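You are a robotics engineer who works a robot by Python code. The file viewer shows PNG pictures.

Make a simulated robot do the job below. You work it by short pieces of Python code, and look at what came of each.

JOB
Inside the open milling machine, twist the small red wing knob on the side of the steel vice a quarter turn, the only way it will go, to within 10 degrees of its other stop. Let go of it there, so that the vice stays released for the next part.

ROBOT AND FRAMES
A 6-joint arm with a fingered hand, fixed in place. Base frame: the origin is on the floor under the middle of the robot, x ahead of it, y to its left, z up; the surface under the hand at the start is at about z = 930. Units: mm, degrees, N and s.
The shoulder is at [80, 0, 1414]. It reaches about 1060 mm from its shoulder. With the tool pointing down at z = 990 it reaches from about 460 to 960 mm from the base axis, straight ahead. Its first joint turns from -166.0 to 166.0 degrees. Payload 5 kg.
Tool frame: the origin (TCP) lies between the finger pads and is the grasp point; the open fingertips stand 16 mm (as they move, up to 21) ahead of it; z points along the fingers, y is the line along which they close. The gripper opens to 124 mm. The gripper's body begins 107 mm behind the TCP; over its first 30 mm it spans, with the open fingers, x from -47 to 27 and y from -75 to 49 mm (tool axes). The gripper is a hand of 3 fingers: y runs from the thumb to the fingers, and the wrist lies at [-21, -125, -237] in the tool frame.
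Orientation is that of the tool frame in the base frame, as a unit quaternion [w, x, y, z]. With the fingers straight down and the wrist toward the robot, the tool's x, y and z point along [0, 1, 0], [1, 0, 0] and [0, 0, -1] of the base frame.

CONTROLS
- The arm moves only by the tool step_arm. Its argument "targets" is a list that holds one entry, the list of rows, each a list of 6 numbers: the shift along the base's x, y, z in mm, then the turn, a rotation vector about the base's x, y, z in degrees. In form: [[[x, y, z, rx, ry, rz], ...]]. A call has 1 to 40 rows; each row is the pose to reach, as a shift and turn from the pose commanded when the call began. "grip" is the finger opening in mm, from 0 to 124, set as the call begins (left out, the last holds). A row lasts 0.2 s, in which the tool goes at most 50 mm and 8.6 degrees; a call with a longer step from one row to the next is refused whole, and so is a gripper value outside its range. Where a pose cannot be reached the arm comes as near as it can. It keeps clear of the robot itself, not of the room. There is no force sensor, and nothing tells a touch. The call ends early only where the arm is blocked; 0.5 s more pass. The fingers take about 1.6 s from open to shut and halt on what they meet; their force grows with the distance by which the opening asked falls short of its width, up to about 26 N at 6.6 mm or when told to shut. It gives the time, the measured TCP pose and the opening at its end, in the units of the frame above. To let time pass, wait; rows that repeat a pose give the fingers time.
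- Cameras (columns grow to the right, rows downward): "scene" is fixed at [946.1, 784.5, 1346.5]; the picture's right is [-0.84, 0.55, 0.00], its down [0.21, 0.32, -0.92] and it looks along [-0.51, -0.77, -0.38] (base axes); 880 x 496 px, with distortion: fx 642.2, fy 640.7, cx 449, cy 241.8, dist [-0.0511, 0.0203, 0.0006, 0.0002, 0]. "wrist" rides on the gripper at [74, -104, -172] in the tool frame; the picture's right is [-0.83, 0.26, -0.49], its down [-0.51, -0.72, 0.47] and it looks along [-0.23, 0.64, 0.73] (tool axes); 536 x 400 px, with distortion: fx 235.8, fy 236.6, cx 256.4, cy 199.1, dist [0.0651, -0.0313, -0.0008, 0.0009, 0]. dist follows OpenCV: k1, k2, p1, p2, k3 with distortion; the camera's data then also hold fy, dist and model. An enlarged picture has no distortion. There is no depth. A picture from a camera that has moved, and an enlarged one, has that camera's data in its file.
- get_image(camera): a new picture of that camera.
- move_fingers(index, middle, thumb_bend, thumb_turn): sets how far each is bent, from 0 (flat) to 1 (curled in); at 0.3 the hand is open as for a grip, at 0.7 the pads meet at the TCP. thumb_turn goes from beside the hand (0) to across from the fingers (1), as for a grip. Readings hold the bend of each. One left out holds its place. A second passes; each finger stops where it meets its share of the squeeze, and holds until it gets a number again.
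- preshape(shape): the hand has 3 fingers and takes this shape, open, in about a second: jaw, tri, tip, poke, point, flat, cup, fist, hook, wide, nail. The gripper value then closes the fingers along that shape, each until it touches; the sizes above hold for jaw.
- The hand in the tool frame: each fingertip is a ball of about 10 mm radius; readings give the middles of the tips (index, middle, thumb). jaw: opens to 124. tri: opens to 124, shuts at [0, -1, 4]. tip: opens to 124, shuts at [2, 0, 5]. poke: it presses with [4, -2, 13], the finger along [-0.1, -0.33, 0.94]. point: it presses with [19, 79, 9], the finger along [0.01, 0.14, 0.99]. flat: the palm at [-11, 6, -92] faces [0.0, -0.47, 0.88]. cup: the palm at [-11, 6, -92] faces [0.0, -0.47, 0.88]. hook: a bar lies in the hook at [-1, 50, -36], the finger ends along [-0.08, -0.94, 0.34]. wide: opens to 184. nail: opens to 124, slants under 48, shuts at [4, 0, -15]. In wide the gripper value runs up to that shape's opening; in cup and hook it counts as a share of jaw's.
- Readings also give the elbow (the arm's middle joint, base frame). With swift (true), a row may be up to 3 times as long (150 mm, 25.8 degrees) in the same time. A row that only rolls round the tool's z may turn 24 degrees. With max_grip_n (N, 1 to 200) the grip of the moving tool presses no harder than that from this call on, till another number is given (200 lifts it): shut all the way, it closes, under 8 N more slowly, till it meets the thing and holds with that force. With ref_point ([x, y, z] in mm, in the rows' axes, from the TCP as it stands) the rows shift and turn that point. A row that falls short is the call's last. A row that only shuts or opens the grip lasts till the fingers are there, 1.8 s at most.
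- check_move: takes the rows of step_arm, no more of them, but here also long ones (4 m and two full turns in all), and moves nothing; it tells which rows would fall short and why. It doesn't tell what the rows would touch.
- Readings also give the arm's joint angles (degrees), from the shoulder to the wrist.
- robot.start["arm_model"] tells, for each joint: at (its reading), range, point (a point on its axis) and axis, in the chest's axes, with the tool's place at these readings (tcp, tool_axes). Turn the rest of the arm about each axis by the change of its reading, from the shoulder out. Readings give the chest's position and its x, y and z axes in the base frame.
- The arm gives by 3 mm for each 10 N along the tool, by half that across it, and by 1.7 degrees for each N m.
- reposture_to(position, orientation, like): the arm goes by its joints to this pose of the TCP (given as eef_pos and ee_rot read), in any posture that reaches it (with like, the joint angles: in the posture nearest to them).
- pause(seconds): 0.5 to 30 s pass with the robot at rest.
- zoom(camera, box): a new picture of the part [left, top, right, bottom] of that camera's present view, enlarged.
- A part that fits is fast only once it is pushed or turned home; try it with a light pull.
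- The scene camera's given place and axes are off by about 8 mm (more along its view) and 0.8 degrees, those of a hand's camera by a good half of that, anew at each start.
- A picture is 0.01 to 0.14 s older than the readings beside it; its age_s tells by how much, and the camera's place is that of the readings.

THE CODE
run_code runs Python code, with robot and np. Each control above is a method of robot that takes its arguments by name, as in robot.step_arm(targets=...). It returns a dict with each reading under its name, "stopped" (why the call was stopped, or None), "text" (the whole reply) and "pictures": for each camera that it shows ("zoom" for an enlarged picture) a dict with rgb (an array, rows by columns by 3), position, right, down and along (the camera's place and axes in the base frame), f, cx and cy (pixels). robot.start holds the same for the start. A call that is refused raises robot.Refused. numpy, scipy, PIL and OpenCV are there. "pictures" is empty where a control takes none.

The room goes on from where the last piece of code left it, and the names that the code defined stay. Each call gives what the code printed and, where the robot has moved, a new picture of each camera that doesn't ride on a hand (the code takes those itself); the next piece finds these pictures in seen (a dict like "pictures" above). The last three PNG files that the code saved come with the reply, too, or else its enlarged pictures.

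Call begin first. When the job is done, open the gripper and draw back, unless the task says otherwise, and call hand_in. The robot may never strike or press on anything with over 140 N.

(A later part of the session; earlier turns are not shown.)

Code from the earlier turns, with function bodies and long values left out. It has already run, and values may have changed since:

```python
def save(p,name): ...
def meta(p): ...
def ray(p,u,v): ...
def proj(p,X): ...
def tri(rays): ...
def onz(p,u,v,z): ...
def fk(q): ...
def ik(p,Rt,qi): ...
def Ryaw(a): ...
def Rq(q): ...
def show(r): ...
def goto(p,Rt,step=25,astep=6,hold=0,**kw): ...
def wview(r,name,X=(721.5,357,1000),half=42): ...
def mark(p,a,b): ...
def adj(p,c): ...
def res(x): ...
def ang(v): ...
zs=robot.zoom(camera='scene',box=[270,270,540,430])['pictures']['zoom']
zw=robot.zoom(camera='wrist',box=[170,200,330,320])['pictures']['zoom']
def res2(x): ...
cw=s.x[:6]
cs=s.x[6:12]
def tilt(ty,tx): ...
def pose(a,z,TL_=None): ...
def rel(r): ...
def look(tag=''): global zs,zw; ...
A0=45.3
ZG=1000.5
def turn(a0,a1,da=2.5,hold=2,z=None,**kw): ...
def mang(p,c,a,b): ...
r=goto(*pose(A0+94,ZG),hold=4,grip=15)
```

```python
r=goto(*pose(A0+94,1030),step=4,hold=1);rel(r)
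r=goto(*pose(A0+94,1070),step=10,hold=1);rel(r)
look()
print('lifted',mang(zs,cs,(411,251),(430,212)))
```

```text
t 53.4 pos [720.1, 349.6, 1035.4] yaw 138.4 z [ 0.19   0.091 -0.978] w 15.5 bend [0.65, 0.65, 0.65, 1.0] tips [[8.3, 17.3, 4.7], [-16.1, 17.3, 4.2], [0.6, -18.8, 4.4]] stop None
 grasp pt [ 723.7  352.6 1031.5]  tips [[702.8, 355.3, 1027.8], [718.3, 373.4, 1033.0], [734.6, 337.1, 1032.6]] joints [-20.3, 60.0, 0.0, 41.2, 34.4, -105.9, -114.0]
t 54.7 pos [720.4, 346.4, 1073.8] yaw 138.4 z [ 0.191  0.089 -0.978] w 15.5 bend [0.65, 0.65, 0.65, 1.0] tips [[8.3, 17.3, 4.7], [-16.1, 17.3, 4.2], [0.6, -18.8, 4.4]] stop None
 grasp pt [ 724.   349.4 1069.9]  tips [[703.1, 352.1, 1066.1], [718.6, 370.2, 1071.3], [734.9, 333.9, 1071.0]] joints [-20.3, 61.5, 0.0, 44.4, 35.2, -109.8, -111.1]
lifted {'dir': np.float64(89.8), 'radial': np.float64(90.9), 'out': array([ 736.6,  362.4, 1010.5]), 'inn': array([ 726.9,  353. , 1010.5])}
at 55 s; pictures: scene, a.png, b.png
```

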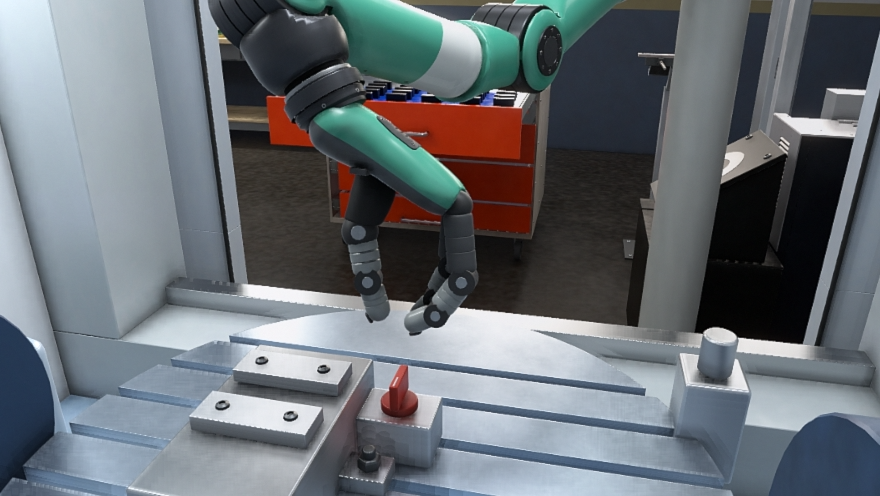

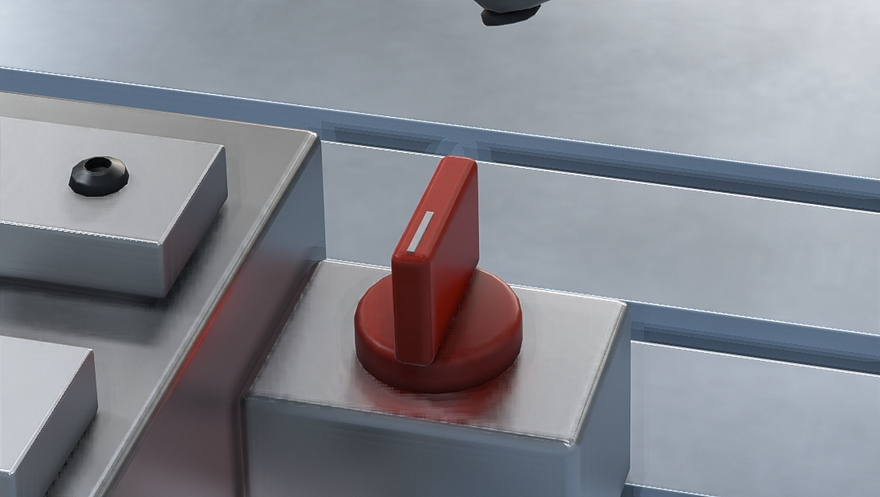

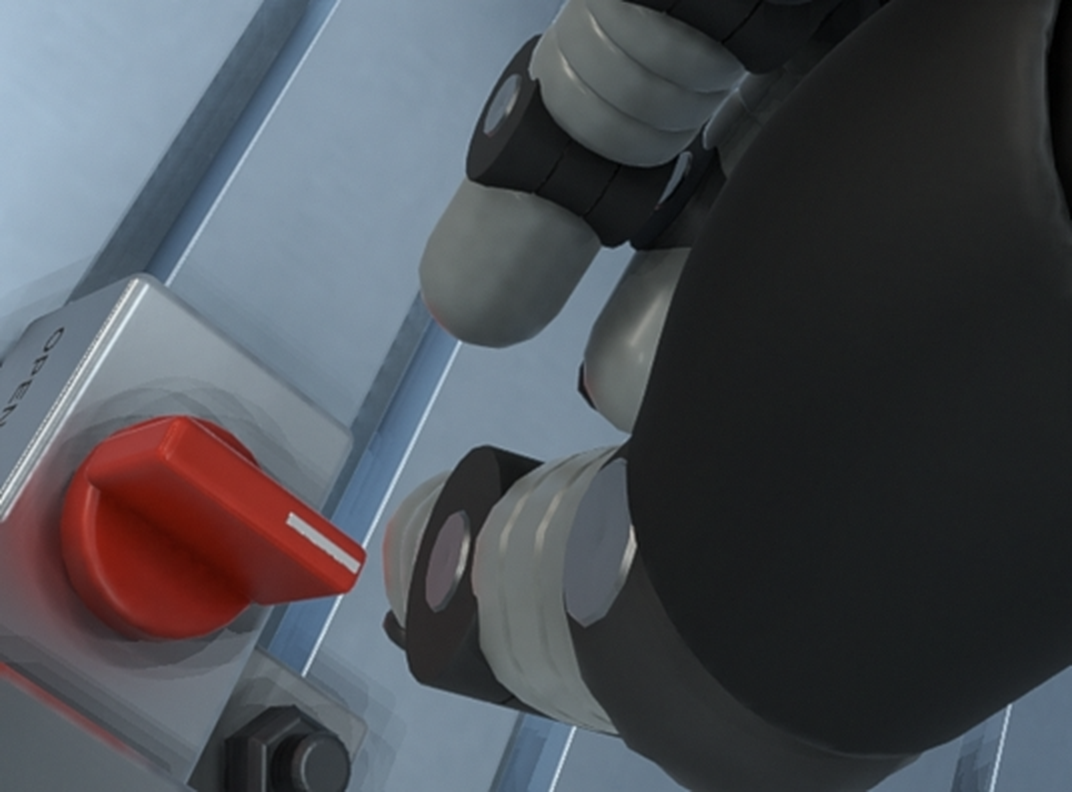

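```python
print('wrist view',mang(zw,cw,(357/2,567/2),(288/2,519/2)))
r=turn(A0+94,A0+20,da=5,hold=0,z=1070)
r=goto([715,350,1095],Ryaw(30),step=15,astep=5)
r=goto([662.4,340,1136],Ryaw(0),step=15,astep=5,hold=2,grip=124,max_grip_n=200)
r=robot.pause(seconds=5);show(r)
zs=robot.zoom(camera='scene',box=[305,330,495,440])['pictures']['zoom'];save(zs,'a.png')
print('final',mang(zs,cs,(411,251),(430,212)))
zw=robot.zoom(camera='wrist',box=[160,150,300,275])['pictures']['zoom'];save(zw,'b.png')
```

```text
wrist view {'dir': np.float64(91.1), 'radial': np.float64(97.4), 'out': array([ 735.9,  364.8, 1010.5]), 'inn': array([ 724.9,  353.6, 1010.5])}
t 58.0 pos [721.2, 354.2, 1073.8] yaw 64.3 z [ 0.132 -0.156 -0.979] w 15.5 bend [0.65, 0.65, 0.65, 1.0] tips [[8.3, 17.3, 4.7], [-16.1, 17.3, 4.2], [0.6, -18.8, 4.4]] stop None
 grasp pt [ 725.1  351.5 1069.8]  tips [[721.9, 372.4, 1066.2], [743.6, 362.5, 1071.2], [713.1, 336.9, 1071.0]] joints [-25.2, 42.7, 0.0, 82.3, 12.7, -93.5, -38.9]
t 60.0 pos [715.7, 351.1, 1093.7] yaw 30.2 z [-0.002 -0.003 -1.   ] w 15.5 bend [0.65, 0.65, 0.65, 1.0] tips [[8.3, 17.3, 4.7], [-16.1, 17.3, 4.2], [0.6, -18.8, 4.4]] stop None
t 61.9 pos [662.5, 341.3, 1133.8] yaw -0.3 z [ 0.     0.006 -1.   ] w 121.4 bend [0.31, 0.3, 0.33, 0.97] tips [[9.5, 70.7, 3.7], [-16.0, 71.7, 5.7], [-0.3, -73.7, 2.2]] stop None
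t 66.9 pos [662.7, 341.2, 1133.8] yaw -0.3 z [-0.003  0.006 -1.   ] w 121.4 bend [0.31, 0.3, 0.33, 0.97] tips [[9.5, 70.7, 3.7], [-16.0, 71.7, 5.7], [-0.3, -73.7, 2.2]] stop None
final {'dir': np.float64(89.8), 'radial': np.float64(90.9), 'out': array([ 736.6,  362.4, 1010.5]), 'inn': array([ 726.9,  353. , 1010.5])}
at 67 s; pictures: scene, a.png, b.png
```

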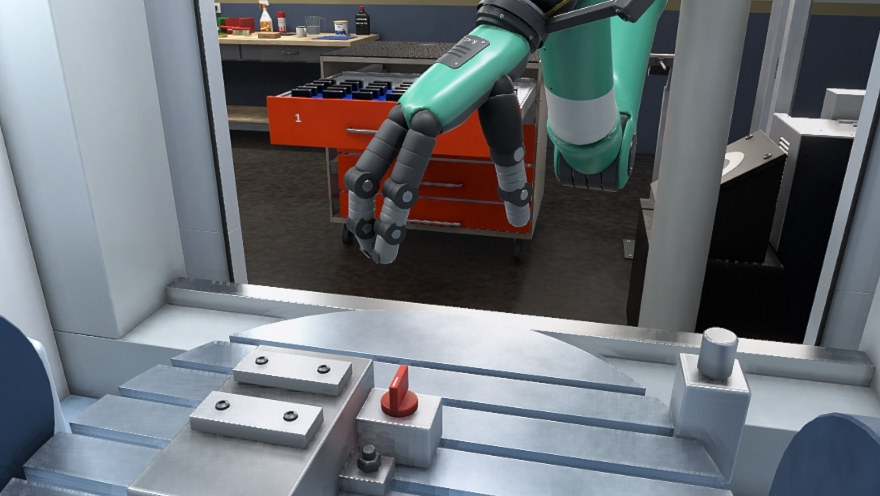

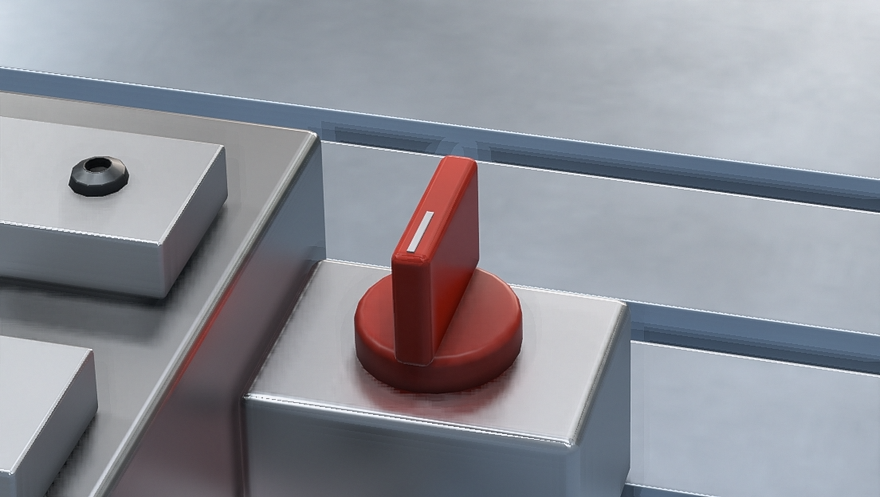

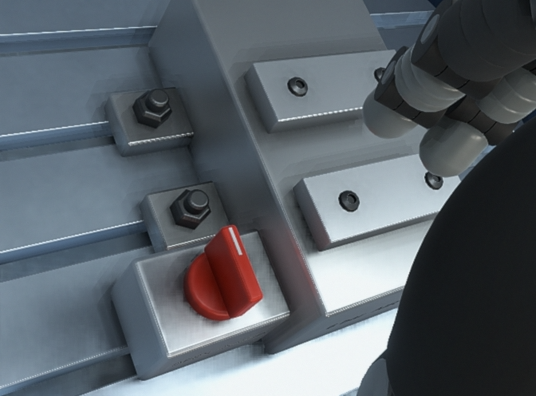

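Request:
hand_in()

```text
Handed in.
```

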